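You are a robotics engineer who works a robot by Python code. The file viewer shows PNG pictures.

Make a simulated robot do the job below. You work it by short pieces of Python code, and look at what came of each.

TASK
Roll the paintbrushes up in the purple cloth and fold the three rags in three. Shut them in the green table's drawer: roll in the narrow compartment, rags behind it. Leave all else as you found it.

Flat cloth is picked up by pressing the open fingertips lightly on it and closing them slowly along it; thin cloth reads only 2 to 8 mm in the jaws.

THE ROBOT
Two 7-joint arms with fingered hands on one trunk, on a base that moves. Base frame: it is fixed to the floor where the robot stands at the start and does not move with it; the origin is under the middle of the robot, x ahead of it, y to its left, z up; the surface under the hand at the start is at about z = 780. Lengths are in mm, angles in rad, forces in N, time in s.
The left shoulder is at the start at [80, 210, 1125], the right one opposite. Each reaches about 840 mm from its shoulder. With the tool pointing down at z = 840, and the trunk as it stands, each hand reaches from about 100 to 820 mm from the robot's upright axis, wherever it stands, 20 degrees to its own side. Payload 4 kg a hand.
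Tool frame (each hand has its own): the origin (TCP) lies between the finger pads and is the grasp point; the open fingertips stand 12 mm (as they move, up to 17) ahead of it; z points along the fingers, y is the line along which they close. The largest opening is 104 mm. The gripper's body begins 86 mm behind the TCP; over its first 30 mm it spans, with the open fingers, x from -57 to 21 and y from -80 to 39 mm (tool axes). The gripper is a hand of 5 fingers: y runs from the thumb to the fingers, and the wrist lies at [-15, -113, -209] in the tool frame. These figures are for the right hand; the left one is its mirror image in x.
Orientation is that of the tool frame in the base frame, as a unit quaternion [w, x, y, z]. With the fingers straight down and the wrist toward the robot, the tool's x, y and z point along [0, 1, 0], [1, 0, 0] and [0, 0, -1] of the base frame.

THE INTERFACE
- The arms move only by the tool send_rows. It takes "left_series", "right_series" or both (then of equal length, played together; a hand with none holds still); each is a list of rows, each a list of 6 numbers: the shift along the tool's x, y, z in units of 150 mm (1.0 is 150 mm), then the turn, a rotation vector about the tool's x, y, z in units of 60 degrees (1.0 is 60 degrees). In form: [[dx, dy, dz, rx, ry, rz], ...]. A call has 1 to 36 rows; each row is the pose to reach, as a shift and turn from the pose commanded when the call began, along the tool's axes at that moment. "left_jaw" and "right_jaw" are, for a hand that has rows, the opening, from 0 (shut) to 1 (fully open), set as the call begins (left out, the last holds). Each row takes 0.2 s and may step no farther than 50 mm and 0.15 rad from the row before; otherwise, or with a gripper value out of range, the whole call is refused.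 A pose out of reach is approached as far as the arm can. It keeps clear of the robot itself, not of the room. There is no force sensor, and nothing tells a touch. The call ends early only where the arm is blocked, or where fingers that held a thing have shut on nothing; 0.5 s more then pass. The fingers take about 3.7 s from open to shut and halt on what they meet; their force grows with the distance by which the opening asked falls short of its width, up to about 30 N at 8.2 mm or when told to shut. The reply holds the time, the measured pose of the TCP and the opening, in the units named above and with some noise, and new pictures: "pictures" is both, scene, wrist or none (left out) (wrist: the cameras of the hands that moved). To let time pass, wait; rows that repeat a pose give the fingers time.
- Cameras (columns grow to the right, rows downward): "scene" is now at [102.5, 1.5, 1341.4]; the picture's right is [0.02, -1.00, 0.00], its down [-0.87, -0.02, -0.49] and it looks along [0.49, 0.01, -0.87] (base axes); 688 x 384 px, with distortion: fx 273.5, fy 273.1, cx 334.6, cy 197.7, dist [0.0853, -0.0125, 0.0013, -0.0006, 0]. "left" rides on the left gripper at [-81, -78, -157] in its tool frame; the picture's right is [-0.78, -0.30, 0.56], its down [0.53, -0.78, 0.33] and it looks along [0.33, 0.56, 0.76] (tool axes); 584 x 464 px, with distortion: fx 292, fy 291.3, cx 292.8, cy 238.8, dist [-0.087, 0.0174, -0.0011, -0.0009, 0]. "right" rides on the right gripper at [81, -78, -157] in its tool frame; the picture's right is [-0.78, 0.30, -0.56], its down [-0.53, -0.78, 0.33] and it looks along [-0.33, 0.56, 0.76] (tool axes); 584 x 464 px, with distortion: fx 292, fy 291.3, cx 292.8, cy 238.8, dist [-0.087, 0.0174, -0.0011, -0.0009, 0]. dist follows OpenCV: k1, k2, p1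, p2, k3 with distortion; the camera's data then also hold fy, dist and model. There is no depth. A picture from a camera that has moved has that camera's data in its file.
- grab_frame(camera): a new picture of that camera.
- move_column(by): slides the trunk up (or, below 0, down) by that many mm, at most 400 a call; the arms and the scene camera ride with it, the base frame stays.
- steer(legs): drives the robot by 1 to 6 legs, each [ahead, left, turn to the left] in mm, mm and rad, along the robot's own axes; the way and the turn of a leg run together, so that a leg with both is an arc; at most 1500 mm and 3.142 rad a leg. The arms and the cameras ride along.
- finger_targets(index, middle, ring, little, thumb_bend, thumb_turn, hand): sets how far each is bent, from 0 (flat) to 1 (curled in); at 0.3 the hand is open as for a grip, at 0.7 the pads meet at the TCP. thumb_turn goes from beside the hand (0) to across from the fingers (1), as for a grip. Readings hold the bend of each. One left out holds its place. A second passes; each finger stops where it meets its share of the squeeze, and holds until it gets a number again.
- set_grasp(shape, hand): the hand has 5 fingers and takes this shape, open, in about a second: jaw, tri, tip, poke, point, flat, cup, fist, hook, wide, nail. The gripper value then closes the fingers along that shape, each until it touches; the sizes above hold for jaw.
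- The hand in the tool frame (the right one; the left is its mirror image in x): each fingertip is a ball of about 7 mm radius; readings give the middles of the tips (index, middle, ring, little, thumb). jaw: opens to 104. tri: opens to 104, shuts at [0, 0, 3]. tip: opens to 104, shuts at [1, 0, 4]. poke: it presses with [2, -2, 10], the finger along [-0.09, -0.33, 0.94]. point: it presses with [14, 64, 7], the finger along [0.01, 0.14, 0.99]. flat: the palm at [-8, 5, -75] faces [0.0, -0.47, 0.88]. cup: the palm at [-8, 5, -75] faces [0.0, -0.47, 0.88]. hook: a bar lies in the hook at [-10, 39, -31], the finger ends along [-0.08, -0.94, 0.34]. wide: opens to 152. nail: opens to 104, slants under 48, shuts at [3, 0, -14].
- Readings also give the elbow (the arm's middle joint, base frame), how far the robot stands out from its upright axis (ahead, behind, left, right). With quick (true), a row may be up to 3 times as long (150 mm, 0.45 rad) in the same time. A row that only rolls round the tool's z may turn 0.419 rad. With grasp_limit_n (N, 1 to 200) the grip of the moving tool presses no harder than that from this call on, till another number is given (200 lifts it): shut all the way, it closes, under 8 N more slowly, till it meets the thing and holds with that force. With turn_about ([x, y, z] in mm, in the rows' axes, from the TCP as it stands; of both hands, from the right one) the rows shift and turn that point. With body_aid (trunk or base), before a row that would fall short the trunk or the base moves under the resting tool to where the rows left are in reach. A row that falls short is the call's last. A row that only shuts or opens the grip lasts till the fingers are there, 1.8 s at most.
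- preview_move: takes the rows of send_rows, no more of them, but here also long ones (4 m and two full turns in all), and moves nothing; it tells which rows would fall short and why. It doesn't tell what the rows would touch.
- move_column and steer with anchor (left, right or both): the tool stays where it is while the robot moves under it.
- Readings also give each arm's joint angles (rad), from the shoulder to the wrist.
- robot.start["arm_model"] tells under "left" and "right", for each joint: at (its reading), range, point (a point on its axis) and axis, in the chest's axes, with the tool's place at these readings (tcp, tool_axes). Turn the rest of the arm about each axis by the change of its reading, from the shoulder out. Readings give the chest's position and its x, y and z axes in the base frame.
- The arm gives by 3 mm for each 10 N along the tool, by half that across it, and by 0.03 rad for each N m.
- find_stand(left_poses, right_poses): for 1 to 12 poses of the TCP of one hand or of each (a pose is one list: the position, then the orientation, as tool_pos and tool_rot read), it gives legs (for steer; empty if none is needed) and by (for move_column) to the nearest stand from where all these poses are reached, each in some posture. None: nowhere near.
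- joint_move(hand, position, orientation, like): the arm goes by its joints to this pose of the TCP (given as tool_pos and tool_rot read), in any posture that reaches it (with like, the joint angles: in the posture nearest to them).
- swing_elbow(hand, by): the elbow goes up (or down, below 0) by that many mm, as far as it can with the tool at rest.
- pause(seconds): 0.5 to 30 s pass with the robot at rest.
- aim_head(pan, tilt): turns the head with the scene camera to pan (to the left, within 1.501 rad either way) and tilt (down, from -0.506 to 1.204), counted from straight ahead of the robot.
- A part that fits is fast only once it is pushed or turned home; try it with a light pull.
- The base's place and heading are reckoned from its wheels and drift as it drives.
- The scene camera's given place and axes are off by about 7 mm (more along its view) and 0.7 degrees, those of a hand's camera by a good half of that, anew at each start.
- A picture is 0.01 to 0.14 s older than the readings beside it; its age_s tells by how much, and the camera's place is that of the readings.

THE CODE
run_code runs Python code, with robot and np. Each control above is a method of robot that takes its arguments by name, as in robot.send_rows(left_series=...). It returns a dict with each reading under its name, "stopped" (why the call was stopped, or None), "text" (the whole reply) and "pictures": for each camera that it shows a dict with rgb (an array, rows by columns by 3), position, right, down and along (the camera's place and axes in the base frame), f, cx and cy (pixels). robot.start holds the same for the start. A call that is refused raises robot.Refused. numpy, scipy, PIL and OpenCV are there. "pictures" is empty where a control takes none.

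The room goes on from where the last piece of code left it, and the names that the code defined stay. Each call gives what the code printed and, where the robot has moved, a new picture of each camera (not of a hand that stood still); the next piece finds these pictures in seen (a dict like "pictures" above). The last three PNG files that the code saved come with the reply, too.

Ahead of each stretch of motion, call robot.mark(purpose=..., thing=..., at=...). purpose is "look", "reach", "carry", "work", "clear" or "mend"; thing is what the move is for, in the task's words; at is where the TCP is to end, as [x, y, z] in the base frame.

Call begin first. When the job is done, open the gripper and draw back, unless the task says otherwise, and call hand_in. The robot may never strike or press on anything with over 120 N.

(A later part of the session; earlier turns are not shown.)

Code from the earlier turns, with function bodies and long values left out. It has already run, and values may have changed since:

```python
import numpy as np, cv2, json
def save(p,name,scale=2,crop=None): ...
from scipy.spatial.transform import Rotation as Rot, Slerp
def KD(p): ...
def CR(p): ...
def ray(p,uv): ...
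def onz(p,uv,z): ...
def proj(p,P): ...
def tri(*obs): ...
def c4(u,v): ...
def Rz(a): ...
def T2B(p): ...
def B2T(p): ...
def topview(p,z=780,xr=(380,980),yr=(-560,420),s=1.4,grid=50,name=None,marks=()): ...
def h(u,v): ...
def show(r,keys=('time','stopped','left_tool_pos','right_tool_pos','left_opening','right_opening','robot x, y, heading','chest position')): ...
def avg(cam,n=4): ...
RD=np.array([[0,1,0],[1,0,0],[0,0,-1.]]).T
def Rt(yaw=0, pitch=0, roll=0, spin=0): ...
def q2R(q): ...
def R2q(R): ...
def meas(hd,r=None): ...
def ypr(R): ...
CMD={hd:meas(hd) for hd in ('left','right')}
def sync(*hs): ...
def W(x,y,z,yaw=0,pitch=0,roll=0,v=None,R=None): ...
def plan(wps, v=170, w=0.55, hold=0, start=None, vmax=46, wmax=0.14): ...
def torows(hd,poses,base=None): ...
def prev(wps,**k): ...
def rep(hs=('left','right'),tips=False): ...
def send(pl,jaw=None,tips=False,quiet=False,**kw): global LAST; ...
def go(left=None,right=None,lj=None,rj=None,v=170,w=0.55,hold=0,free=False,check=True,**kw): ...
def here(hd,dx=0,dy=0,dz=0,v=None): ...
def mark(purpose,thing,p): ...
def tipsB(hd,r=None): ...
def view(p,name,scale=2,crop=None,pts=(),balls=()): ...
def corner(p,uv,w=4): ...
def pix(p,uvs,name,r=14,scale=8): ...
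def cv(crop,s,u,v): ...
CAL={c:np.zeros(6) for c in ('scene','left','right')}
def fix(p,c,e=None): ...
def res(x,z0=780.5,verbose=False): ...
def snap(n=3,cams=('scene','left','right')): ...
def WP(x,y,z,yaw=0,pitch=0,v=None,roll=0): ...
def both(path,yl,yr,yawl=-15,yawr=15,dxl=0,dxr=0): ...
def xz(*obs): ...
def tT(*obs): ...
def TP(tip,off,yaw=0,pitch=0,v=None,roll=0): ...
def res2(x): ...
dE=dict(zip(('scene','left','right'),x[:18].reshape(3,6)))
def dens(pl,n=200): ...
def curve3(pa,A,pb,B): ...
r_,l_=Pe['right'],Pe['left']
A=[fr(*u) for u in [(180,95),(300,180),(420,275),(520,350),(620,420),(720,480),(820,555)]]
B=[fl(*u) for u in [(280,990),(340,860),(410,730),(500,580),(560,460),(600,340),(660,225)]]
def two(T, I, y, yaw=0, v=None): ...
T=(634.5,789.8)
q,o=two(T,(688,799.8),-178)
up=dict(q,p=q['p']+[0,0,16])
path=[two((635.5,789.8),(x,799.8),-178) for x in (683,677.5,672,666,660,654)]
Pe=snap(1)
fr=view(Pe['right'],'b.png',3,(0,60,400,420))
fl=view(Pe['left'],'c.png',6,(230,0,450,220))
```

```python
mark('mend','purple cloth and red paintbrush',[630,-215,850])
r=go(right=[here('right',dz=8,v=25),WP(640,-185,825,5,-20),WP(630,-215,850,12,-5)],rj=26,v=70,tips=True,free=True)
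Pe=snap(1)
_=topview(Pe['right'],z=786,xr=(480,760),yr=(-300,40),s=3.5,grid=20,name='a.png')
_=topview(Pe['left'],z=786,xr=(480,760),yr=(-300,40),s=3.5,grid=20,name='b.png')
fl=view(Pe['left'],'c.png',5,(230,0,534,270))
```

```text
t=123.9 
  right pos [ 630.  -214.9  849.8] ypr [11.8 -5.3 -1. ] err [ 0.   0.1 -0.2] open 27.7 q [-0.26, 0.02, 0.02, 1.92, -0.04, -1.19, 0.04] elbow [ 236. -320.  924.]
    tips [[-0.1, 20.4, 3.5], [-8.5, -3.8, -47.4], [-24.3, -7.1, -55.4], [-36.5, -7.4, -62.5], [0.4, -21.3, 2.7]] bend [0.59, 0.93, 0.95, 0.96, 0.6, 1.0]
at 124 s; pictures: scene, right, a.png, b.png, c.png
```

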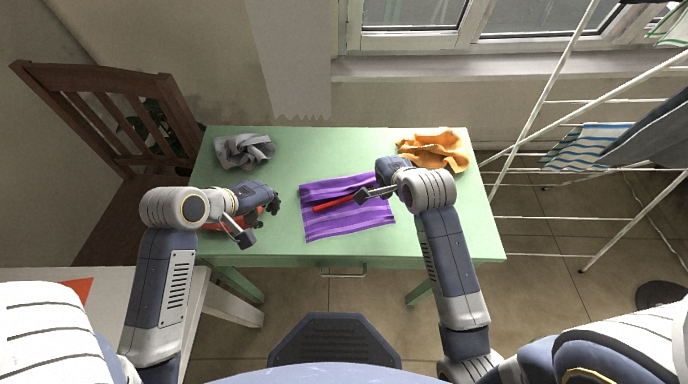

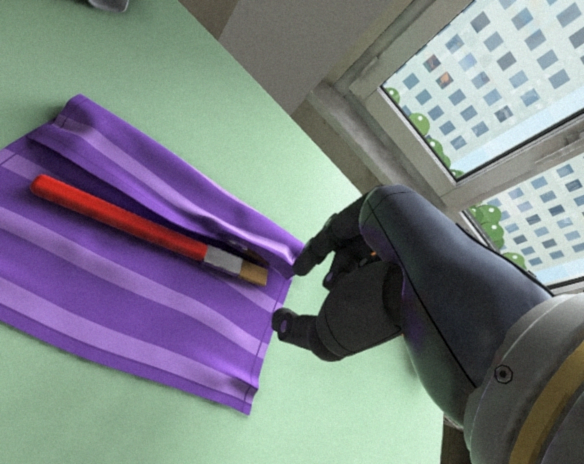

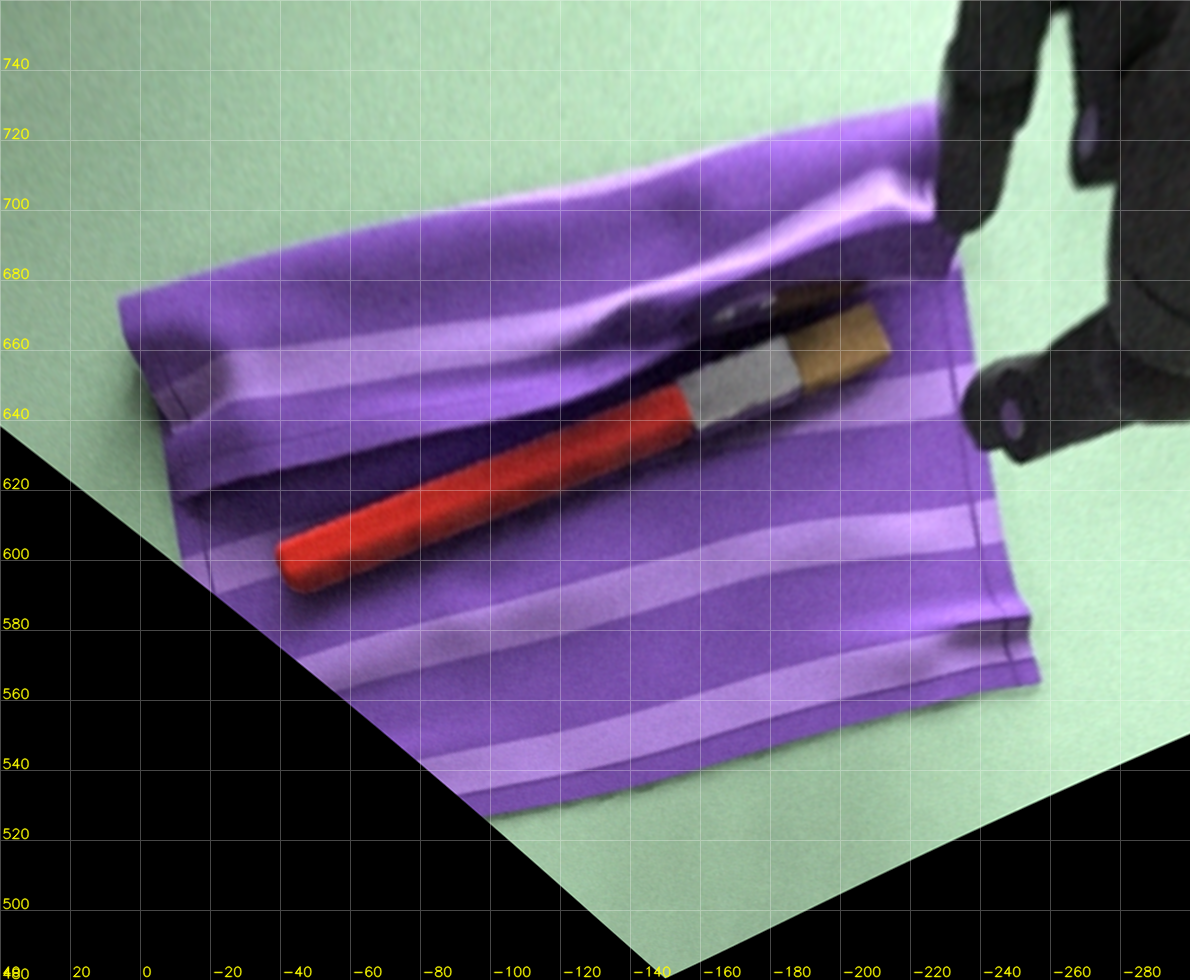

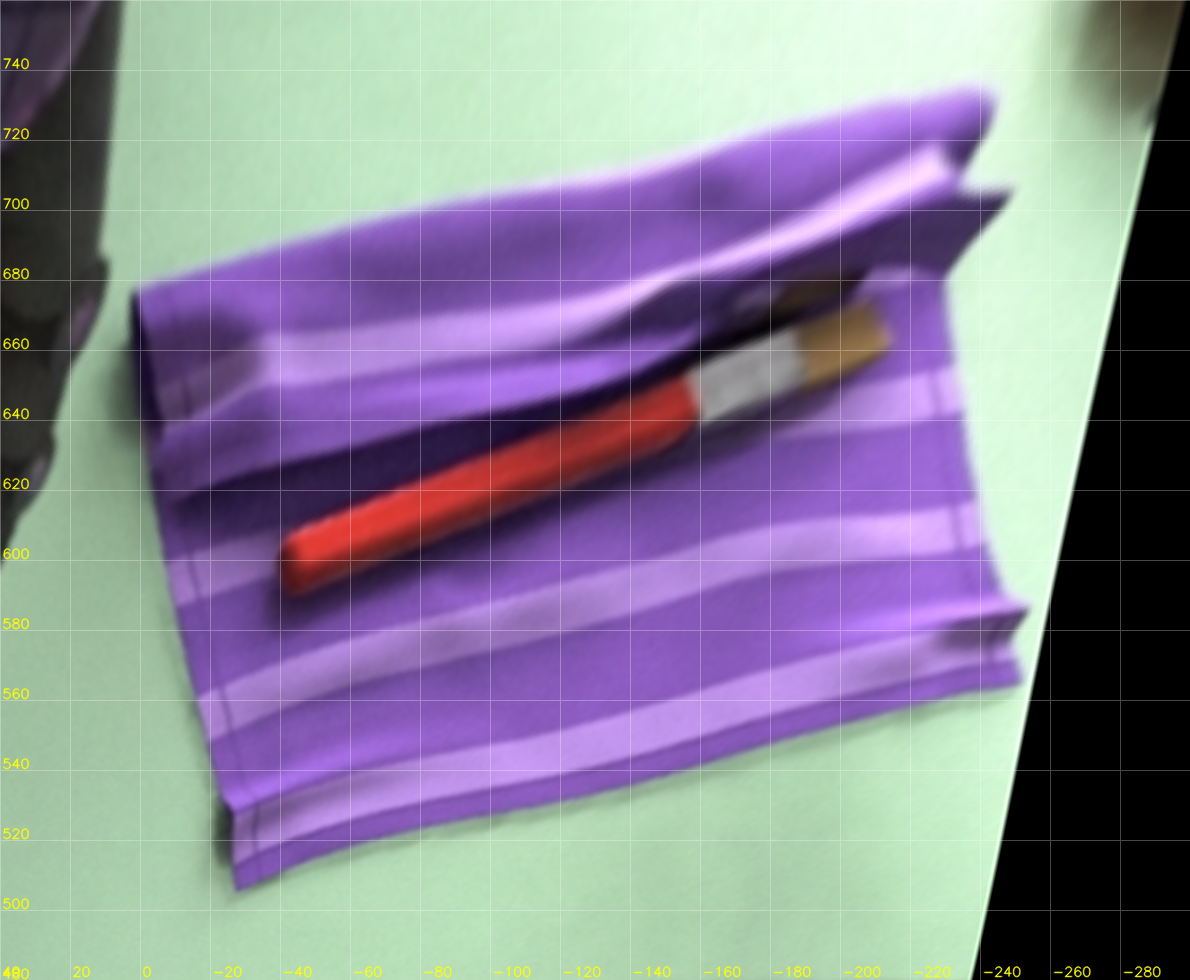

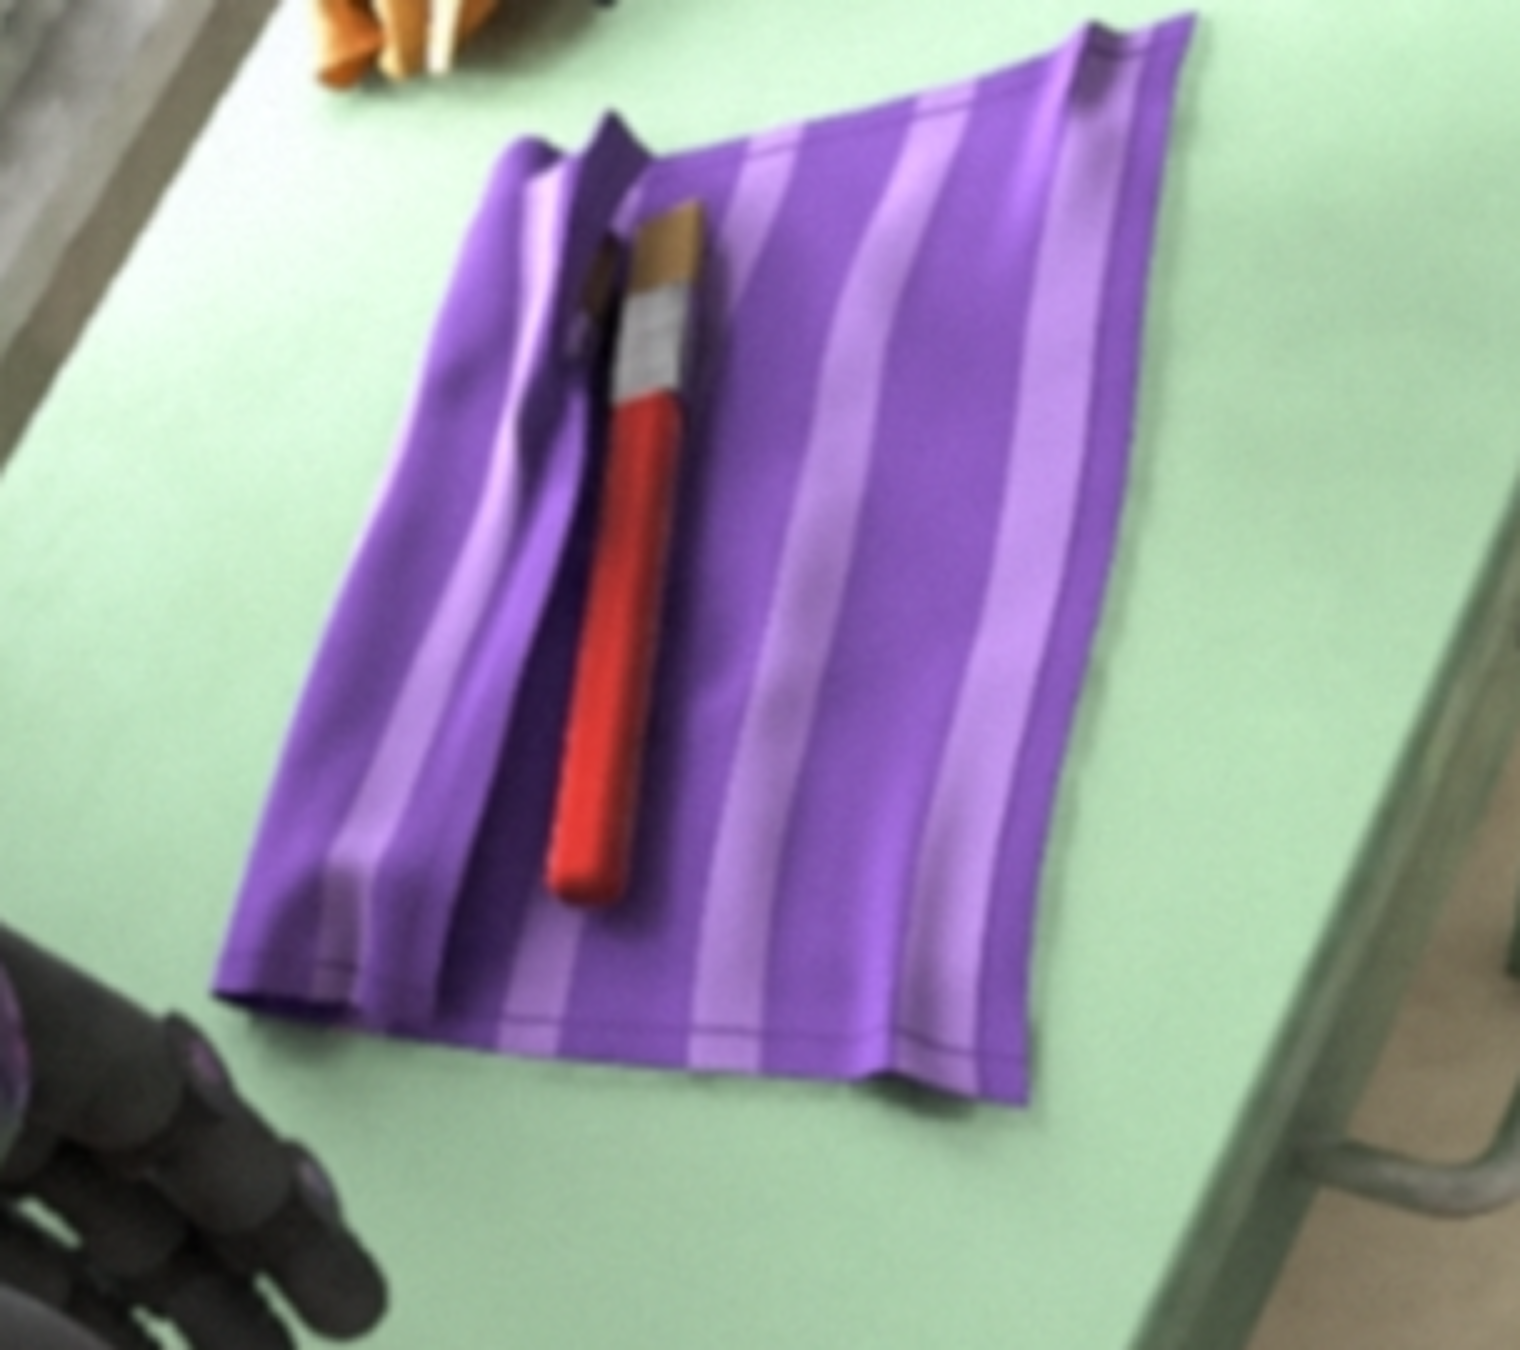

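```python
PHI=14.
def UV(u,v): a=np.radians(PHI); return (u*np.cos(a)-v*np.sin(a),u*np.sin(a)+v*np.cos(a))
def WY(x,y,z,yaw=0,pitch=0,v=None,axis=None):
    # pitch about the horizontal axis across direction 'axis' (default: the hand's own yaw)
    a=yaw if axis is None else axis
    R=Rz(np.radians(a))@Rot.from_euler('Y',pitch,degrees=True).as_matrix()@Rz(np.radians(yaw-a))@RD
    return dict(p=np.array([x,y,z],float),R=R,v=v)
def TY(tip,off,yaw=0,pitch=0,v=None,axis=None):
    q=WY(0,0,0,yaw,pitch,v,axis); q['p']=np.array(tip,float)-q['R']@np.array(off,float); return q
th=(0,-27.5,3)
mark('mend','red paintbrush back into the bundle',[657,-82,804])
r=go(right=[WY(622,-150,835,14,-15),TY((*UV(557,-243),805),th,14,-24),TY((*UV(560,-243),790.8),th,14,-24,v=40),TY((*UV(593,-245),790.8),th,14,-24,v=35)],rj=40,v=110,tips=True)
Pe=snap(1)
_=topview(Pe['right'],z=790,xr=(480,760),yr=(-300,40),s=3.5,grid=20,name='a.png')
fl=view(Pe['left'],'c.png',5,(230,0,534,270))
```

```text
t=126.9 
  right pos [658.2 -88.3 804.4] ypr [ 14.3 -23.5  -0.3] err [ 0.4  0.2 -0.3] open 39.1 q [-0.42, 0.01, -0.22, 1.58, -0.57, -0.66, 0.67] elbow [ 238. -327.  924.]
    tips [[-0.2, 26.5, 4.1], [-8.0, -2.5, -48.0], [-24.3, -7.1, -55.4], [-36.5, -7.4, -62.5], [-0.1, -28.3, 2.6]] bend [0.54, 0.93, 0.95, 0.96, 0.55, 1.0]
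at 127 s; pictures: scene, right, a.png, c.png
```

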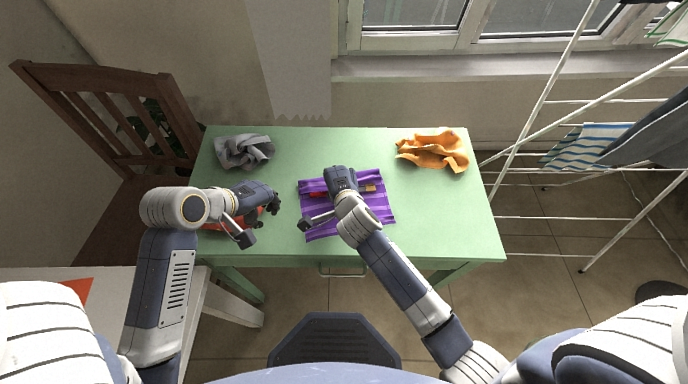

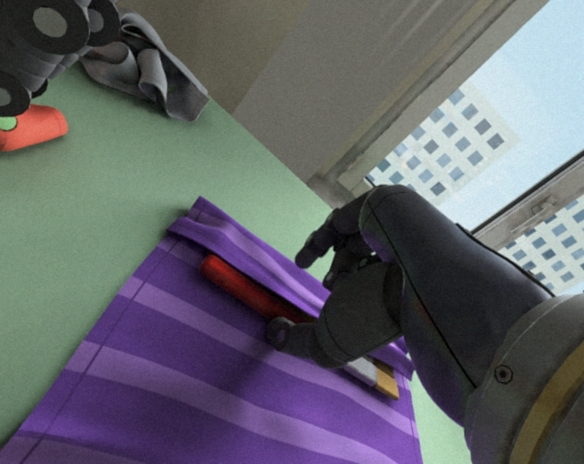

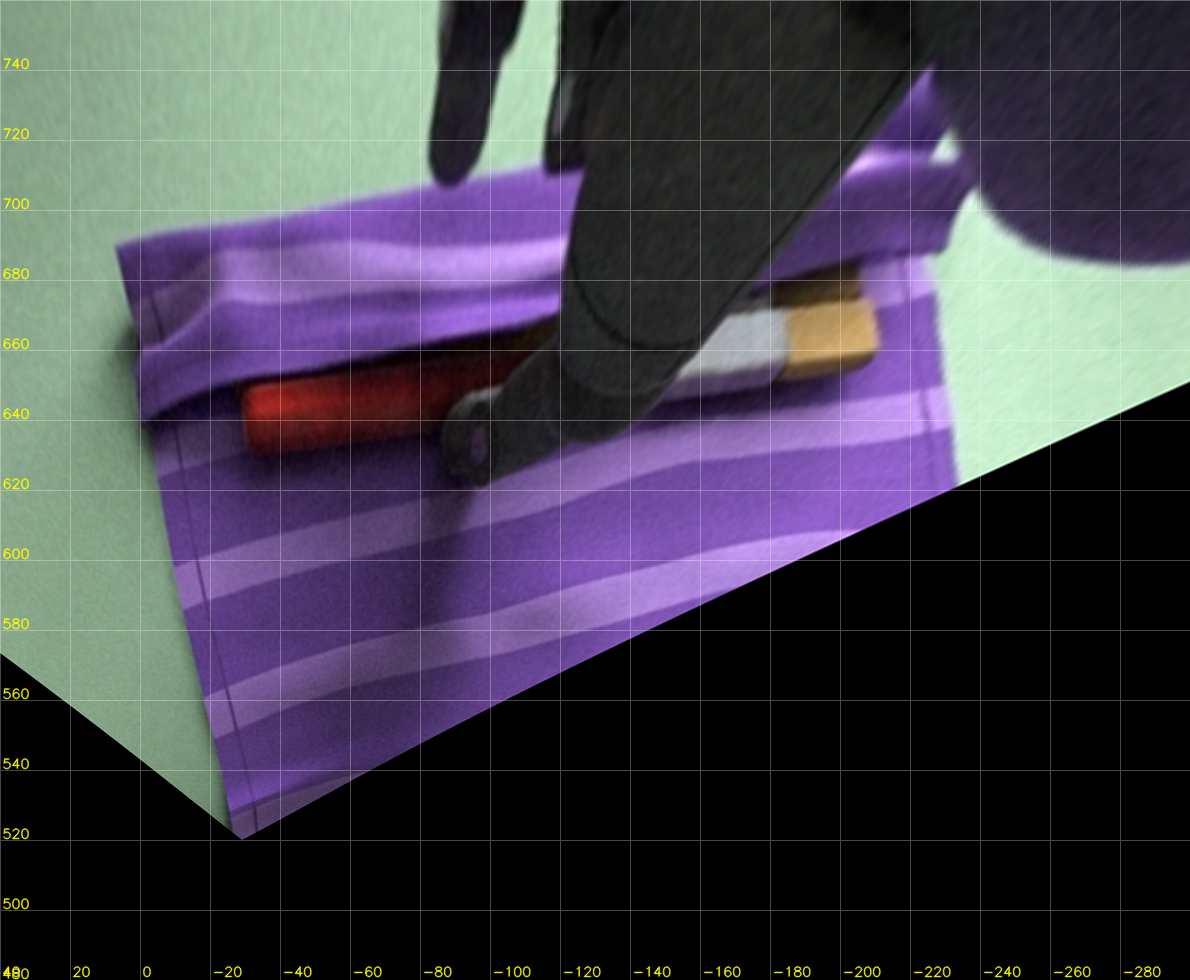

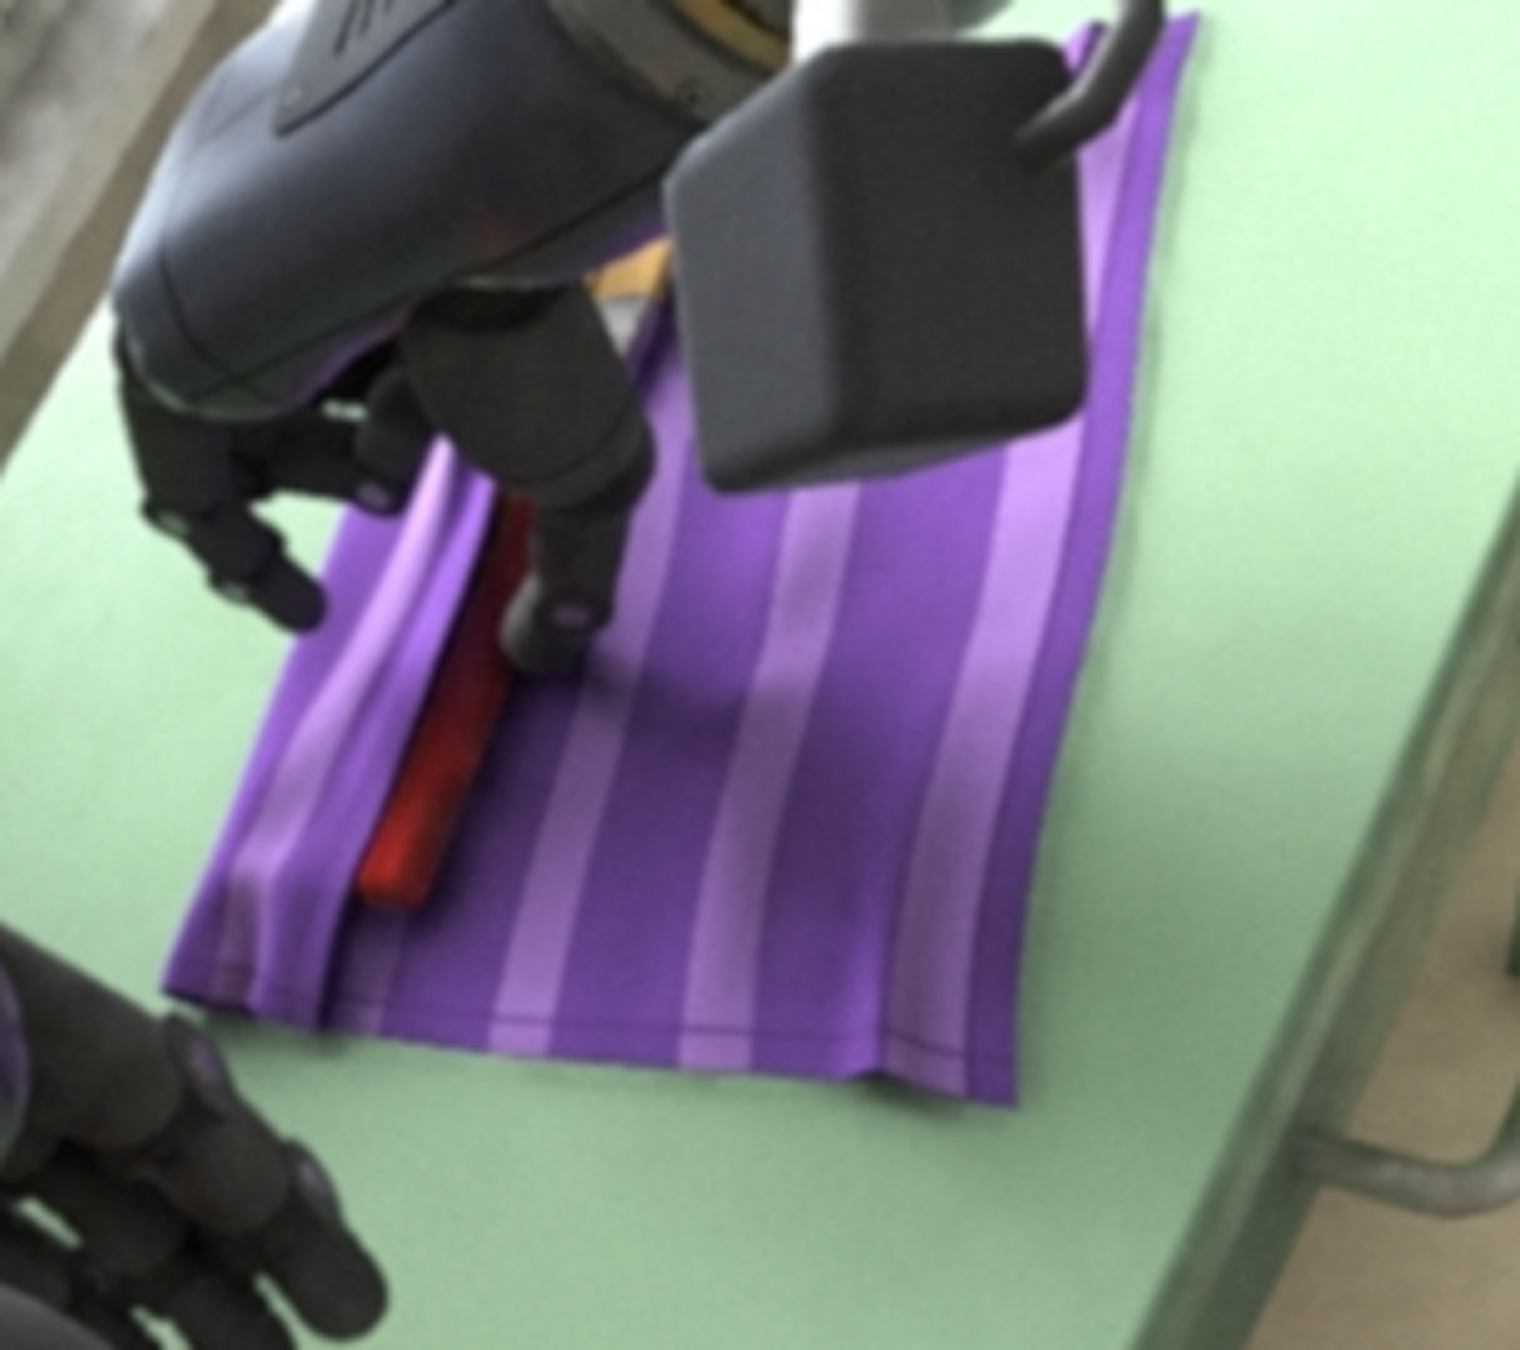

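```python
sync()
mark('reach','near corners of the purple cloth',[580,-229,812])
r=go(right=[WY(645,-100,822,18,-20,v=80),WY(605,-185,838,42,-6),WY(581,-228,822,59,0),WY(580.4,-229.3,810,59,0,v=60)],left=[here('left'),WY(538,10,840,-33),WY(533,-40,822,-31),WY(533,-42.4,810,-31,v=60)],rj=30,lj=30,v=130,tips=True,free=True)
Pe=snap(1)
_=topview(Pe['right'],z=782,xr=(480,760),yr=(-300,40),s=3.5,grid=20,name='a.png')
_=topview(Pe['left'],z=782,xr=(480,760),yr=(-300,40),s=3.5,grid=20,name='b.png')
```

```text
t=130.0 
  left pos [532.3 -42.9 810.3] ypr [-31.4   0.    0. ] err [-0.7 -0.5  0.3] open 30.0 q [-0.95, -0.24, 0.48, 2.0, 0.14, -1.14, -0.04] elbow [190. 171. 938.]
    tips [[-6.5, 22.6, 3.2], [10.5, 21.1, 3.3], [26.9, 23.3, 0.3], [41.8, 24.2, -12.1], [-0.1, -23.0, 3.1]] bend [0.59, 0.59, 0.59, 0.59, 0.58, 1.0]
  right pos [ 580.3 -229.3  808.8] ypr [58.8 -0.5 -0.2] err [-0.1  0.  -1.2] open 26.2 q [-0.08, 0.05, 0.15, 1.77, 0.56, -1.5, -1.05] elbow [ 246. -314.  924.]
    tips [[-0.2, 21.7, 4.4], [-8.4, -4.8, -46.2], [-24.3, -7.1, -55.4], [-36.8, -8.5, -61.0], [-0.3, -22.6, 3.5]] bend [0.58, 0.93, 0.95, 0.96, 0.61, 1.0]
at 130 s; pictures: scene, right, left, a.png, b.png
```

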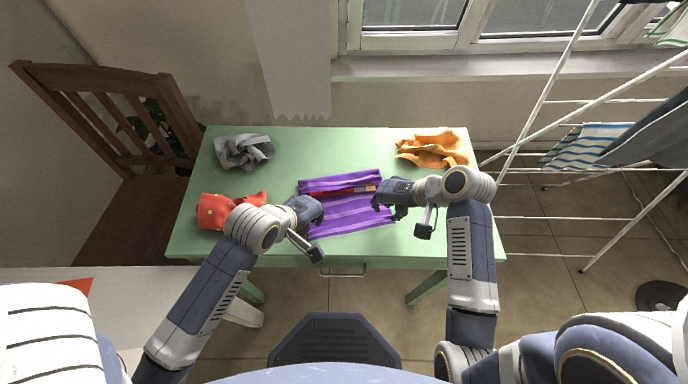

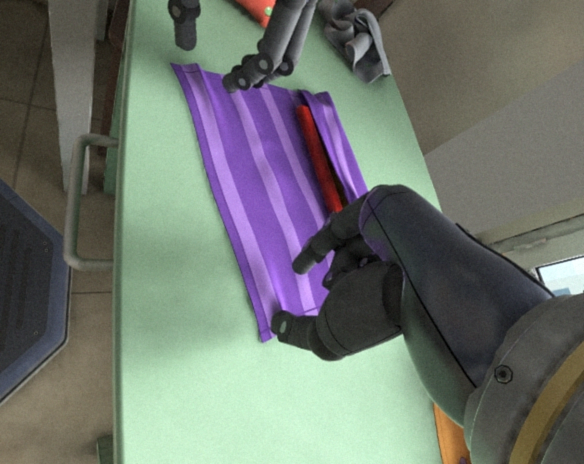

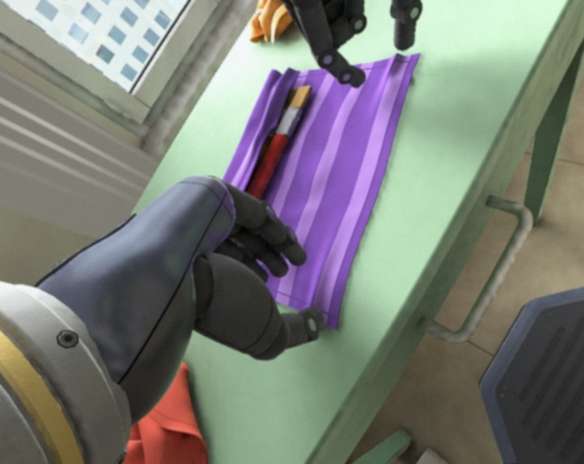

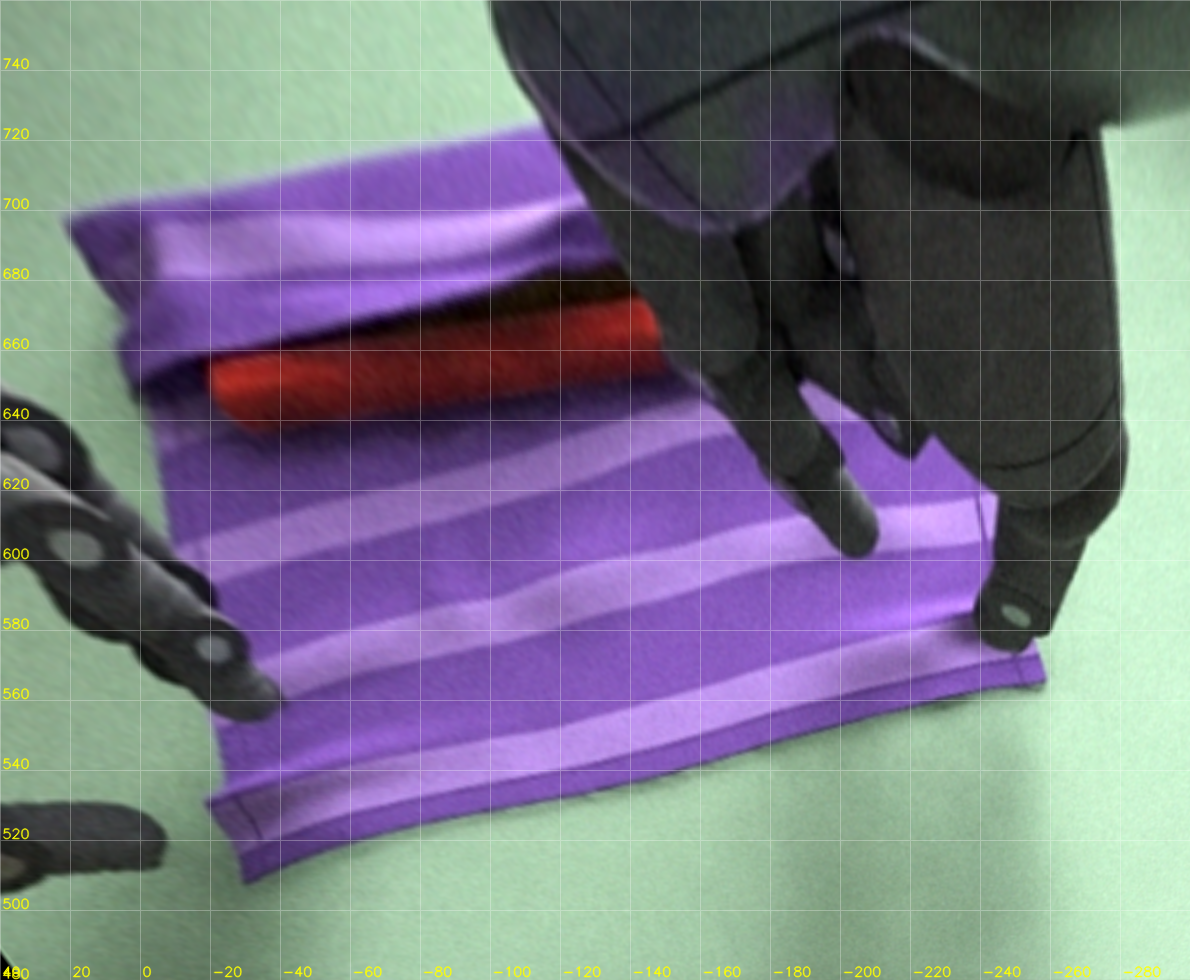

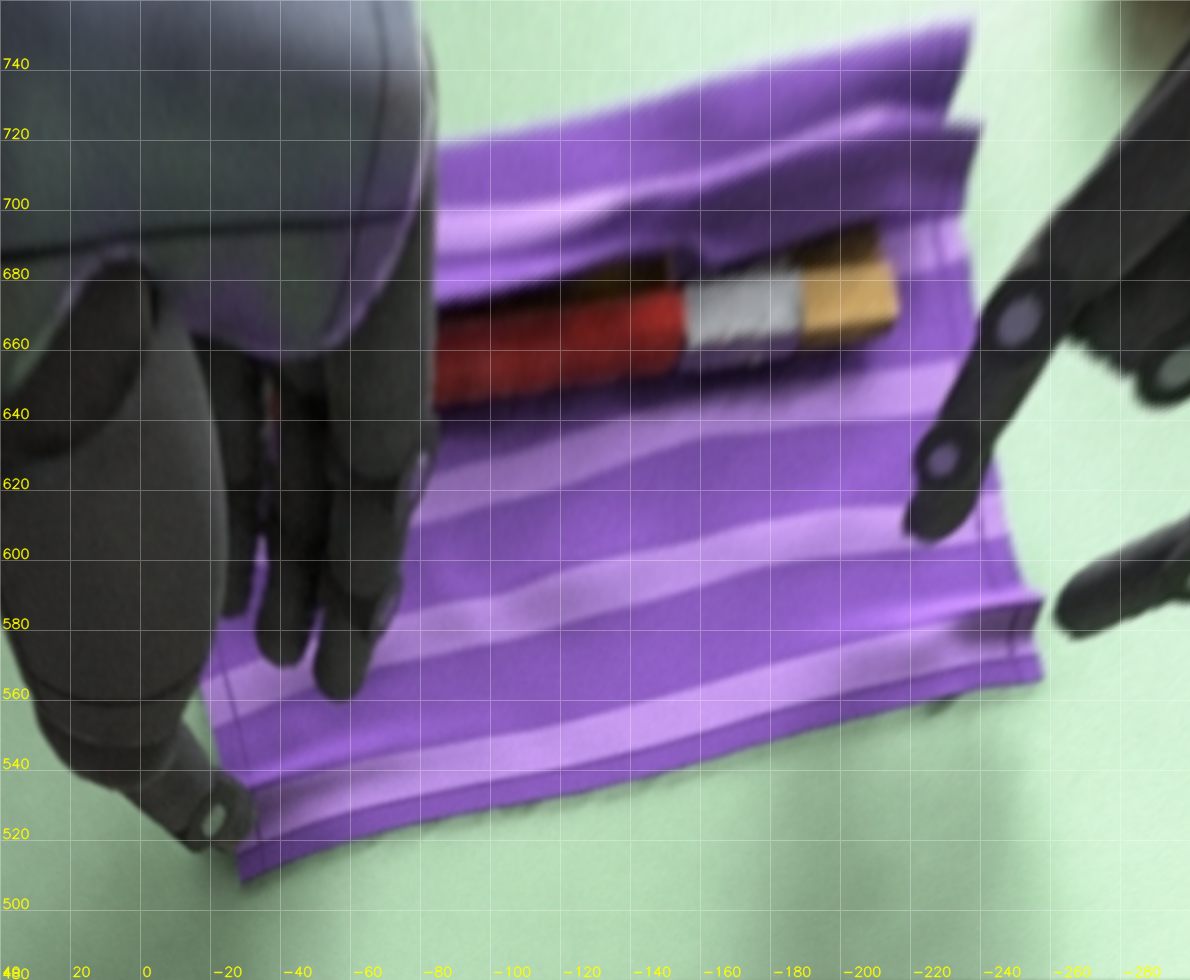

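```python
def slide(hd,d,v=None):
    p,R=CMD[hd]; e=R[:,1].copy(); e[2]=0; e/=np.linalg.norm(e); return dict(p=p+d*e,R=R,v=v)
r=go(left=[WY(534.5,-45.5,798,-31),WY(534.5,-45.5,791,-31,v=20)],right=[WY(581,-232,798,59),WY(581,-232,791.3,59,v=20)],v=40,hold=1,tips=True)
r=go(left=[slide('left',13)],right=[slide('right',12)],v=13,lj=0,rj=0,hold=2,tips=True,grasp_limit_n=15)
Pe=snap(1)
view(Pe['right'],'a.png',3,(120,30,450,420));view(Pe['left'],'b.png',3,(150,20,480,400))
```

```text
t=131.5 
  left pos [534.5 -45.4 791.5] ypr [-30.9   0.1  -0.1] err [-0.   0.1  0.5] open 30.0 q [-0.95, -0.25, 0.46, 1.94, 0.13, -1.07, -0.03] elbow [190. 172. 938.]
    tips [[-6.5, 22.6, 3.2], [10.5, 21.1, 3.3], [26.9, 23.3, 0.3], [41.8, 24.2, -12.1], [-0.1, -23.0, 3.1]] bend [0.59, 0.59, 0.59, 0.59, 0.59, 1.0]
  right pos [ 580.7 -231.9  792.7] ypr [59.1  0.   0. ] err [-0.3  0.1  1.4] open 30.0 q [-0.07, 0.05, 0.16, 1.72, 0.56, -1.46, -1.08] elbow [ 245. -313.  924.]
    tips [[-0.2, 21.7, 4.4], [-8.4, -4.8, -46.2], [-24.3, -7.1, -55.4], [-36.8, -8.5, -61.0], [0.2, -22.6, 2.3]] bend [0.58, 0.93, 0.95, 0.96, 0.57, 1.0]
t=133.4 
  left pos [545.8 -53.  792.2] ypr [-30.9   0.2  -0. ] err [ 0.1 -0.8  1.2] open 0.0 q [-0.95, -0.19, 0.48, 1.9, 0.12, -1.09, -0.05] elbow [199. 159. 933.]
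    tips [[-4.4, 4.2, 4.3], [10.9, 2.5, 5.2], [27.0, 0.0, -0.5], [42.8, 1.0, -12.2], [1.2, -7.9, 4.6]] bend [0.69, 0.71, 0.72, 0.72, 0.7, 1.0]
  right pos [ 586.9 -222.2  792.7] ypr [59.1  0.1 -0. ] err [-0.3 -0.5  1.4] open 0.0 q [-0.09, 0.07, 0.14, 1.7, 0.55, -1.45, -1.05] elbow [ 251. -313.  924.]
    tips [[2.1, 3.8, 4.5], [-8.9, -2.2, -50.8], [-25.1, -6.9, -58.6], [-36.3, -7.4, -64.4], [0.7, -9.6, 4.2]] bend [0.69, 0.95, 0.97, 0.99, 0.7, 1.0]
at 134 s; pictures: scene, right, left, a.png, b.png
```

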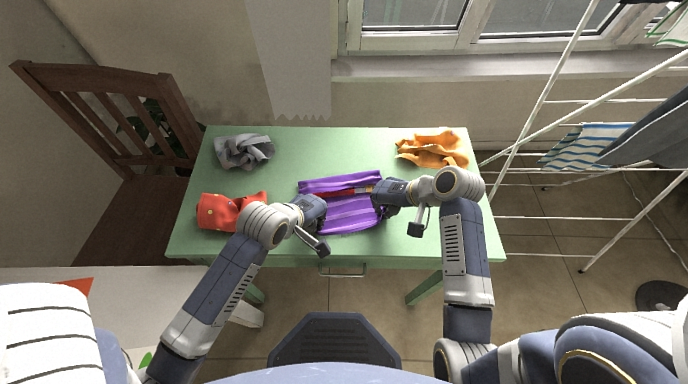

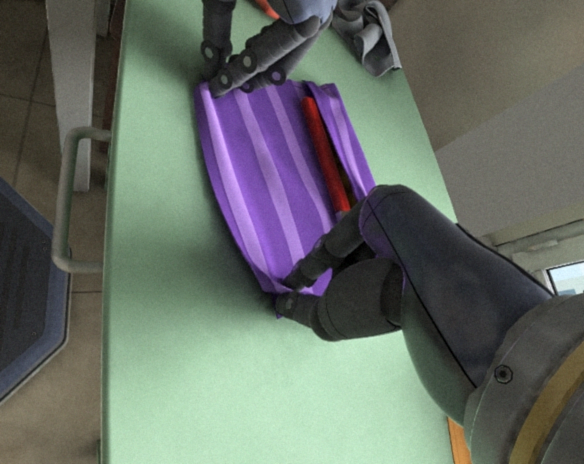

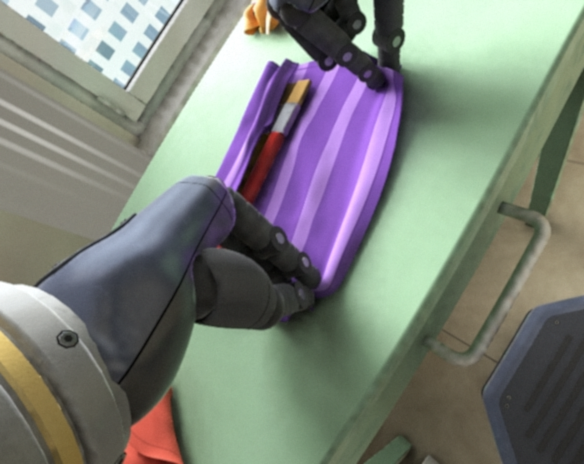

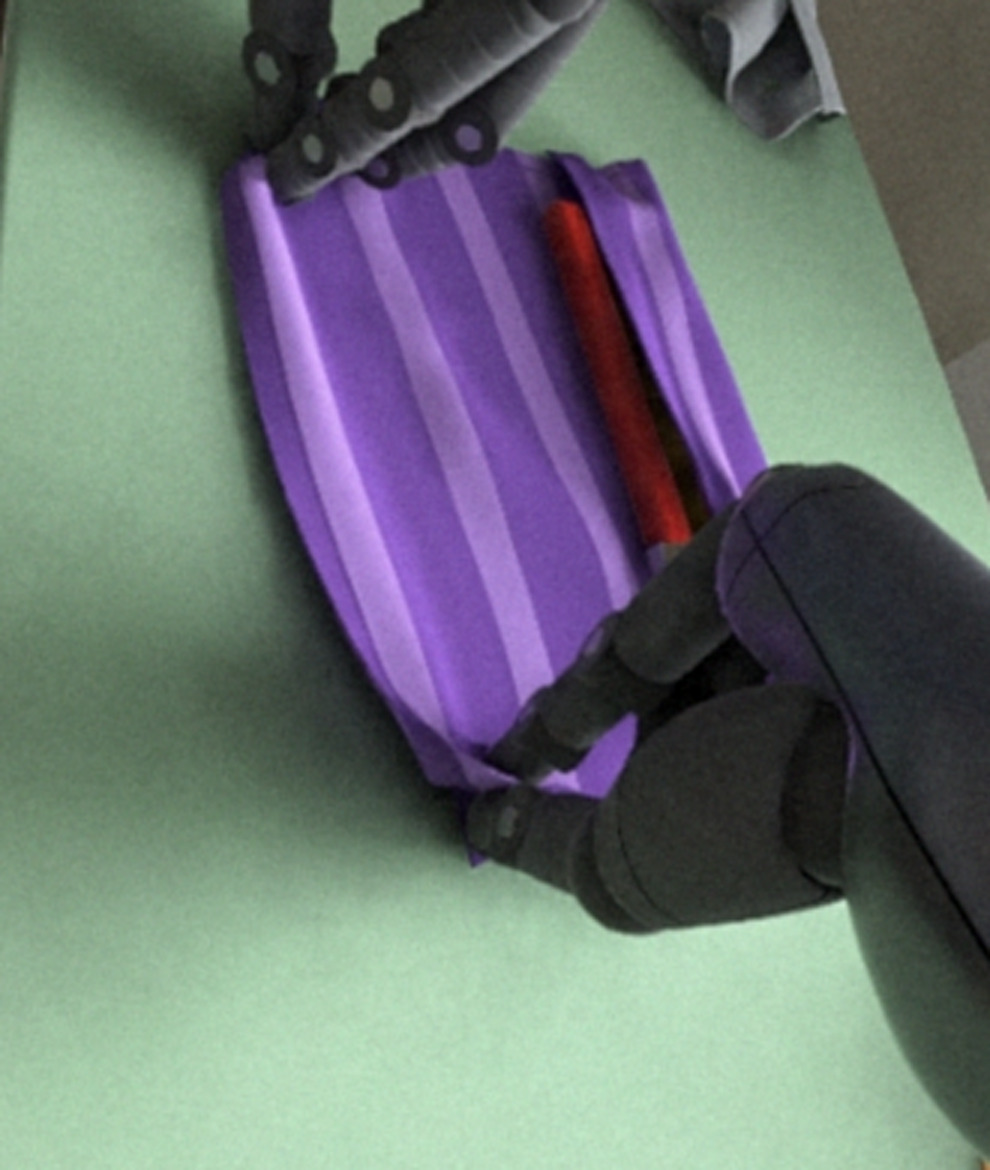

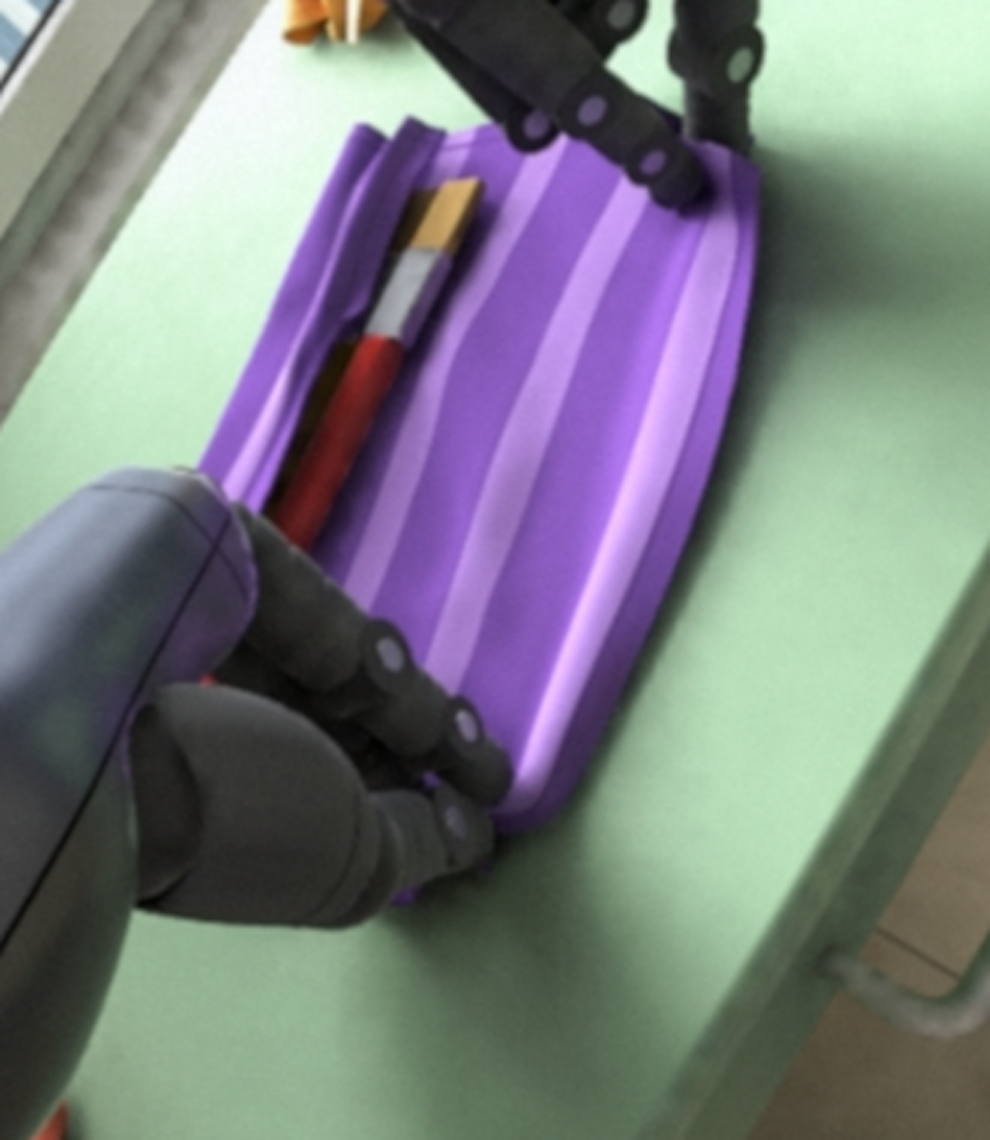

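```python
mark('work','purple cloth: wind the long end over the paintbrushes',[752,-184,802])
path=[(527,818,0),(555,848,3),(598,860,8),(640,852,14),(668,828,20)]
wp=dict(left=[WY(*UV(u+d,-181),z,-31,p,axis=14) for (u,z,p),d in zip(path,(0,2,4,6,8))],right=[WY(*UV(u,-360),z,59,p,axis=14) for u,z,p in path])
print(prev(wp)['text'].split('\n')[0])
r=go(**wp,v=70,tips=True)
Pe=snap(1)
view(Pe['right'],'a.png',3,(0,30,400,440));view(Pe['left'],'b.png',3,(184,20,584,440));view(Pe['scene'],'c.png',6,(260,130,430,270))
```

```text
every row is in reach
t=137.6 
  left pos [699.1 -11.8 828.3] ypr [-32.7  13.8 -14.7] err [-0.6  0.3  0.3] open 0.0 q [-0.47, 0.65, 0.68, 1.24, 0.04, -1.58, -0.6] elbow [395.  17. 977.]
    tips [[-4.9, 4.1, 4.4], [11.4, 4.1, 4.7], [27.0, 0.0, -0.5], [42.8, 1.0, -12.2], [2.2, -5.6, 3.5]] bend [0.68, 0.7, 0.72, 0.72, 0.7, 1.0]
  right pos [ 734.9 -187.5  827.8] ypr [61.  14.  14.4] err [-0.3  0.2 -0.2] open 0.0 q [-0.13, 0.85, 0.12, 0.78, 0.37, -1.58, -0.89] elbow [ 461. -286. 1013.]
    tips [[2.1, 3.8, 4.5], [-8.5, -2.0, -59.6], [-25.1, -4.3, -64.7], [-36.5, -5.3, -70.6], [0.7, -9.6, 4.2]] bend [0.69, 1.0, 1.0, 1.0, 0.7, 1.0]
at 139 s; pictures: scene, right, left, a.png, b.png, c.png
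```

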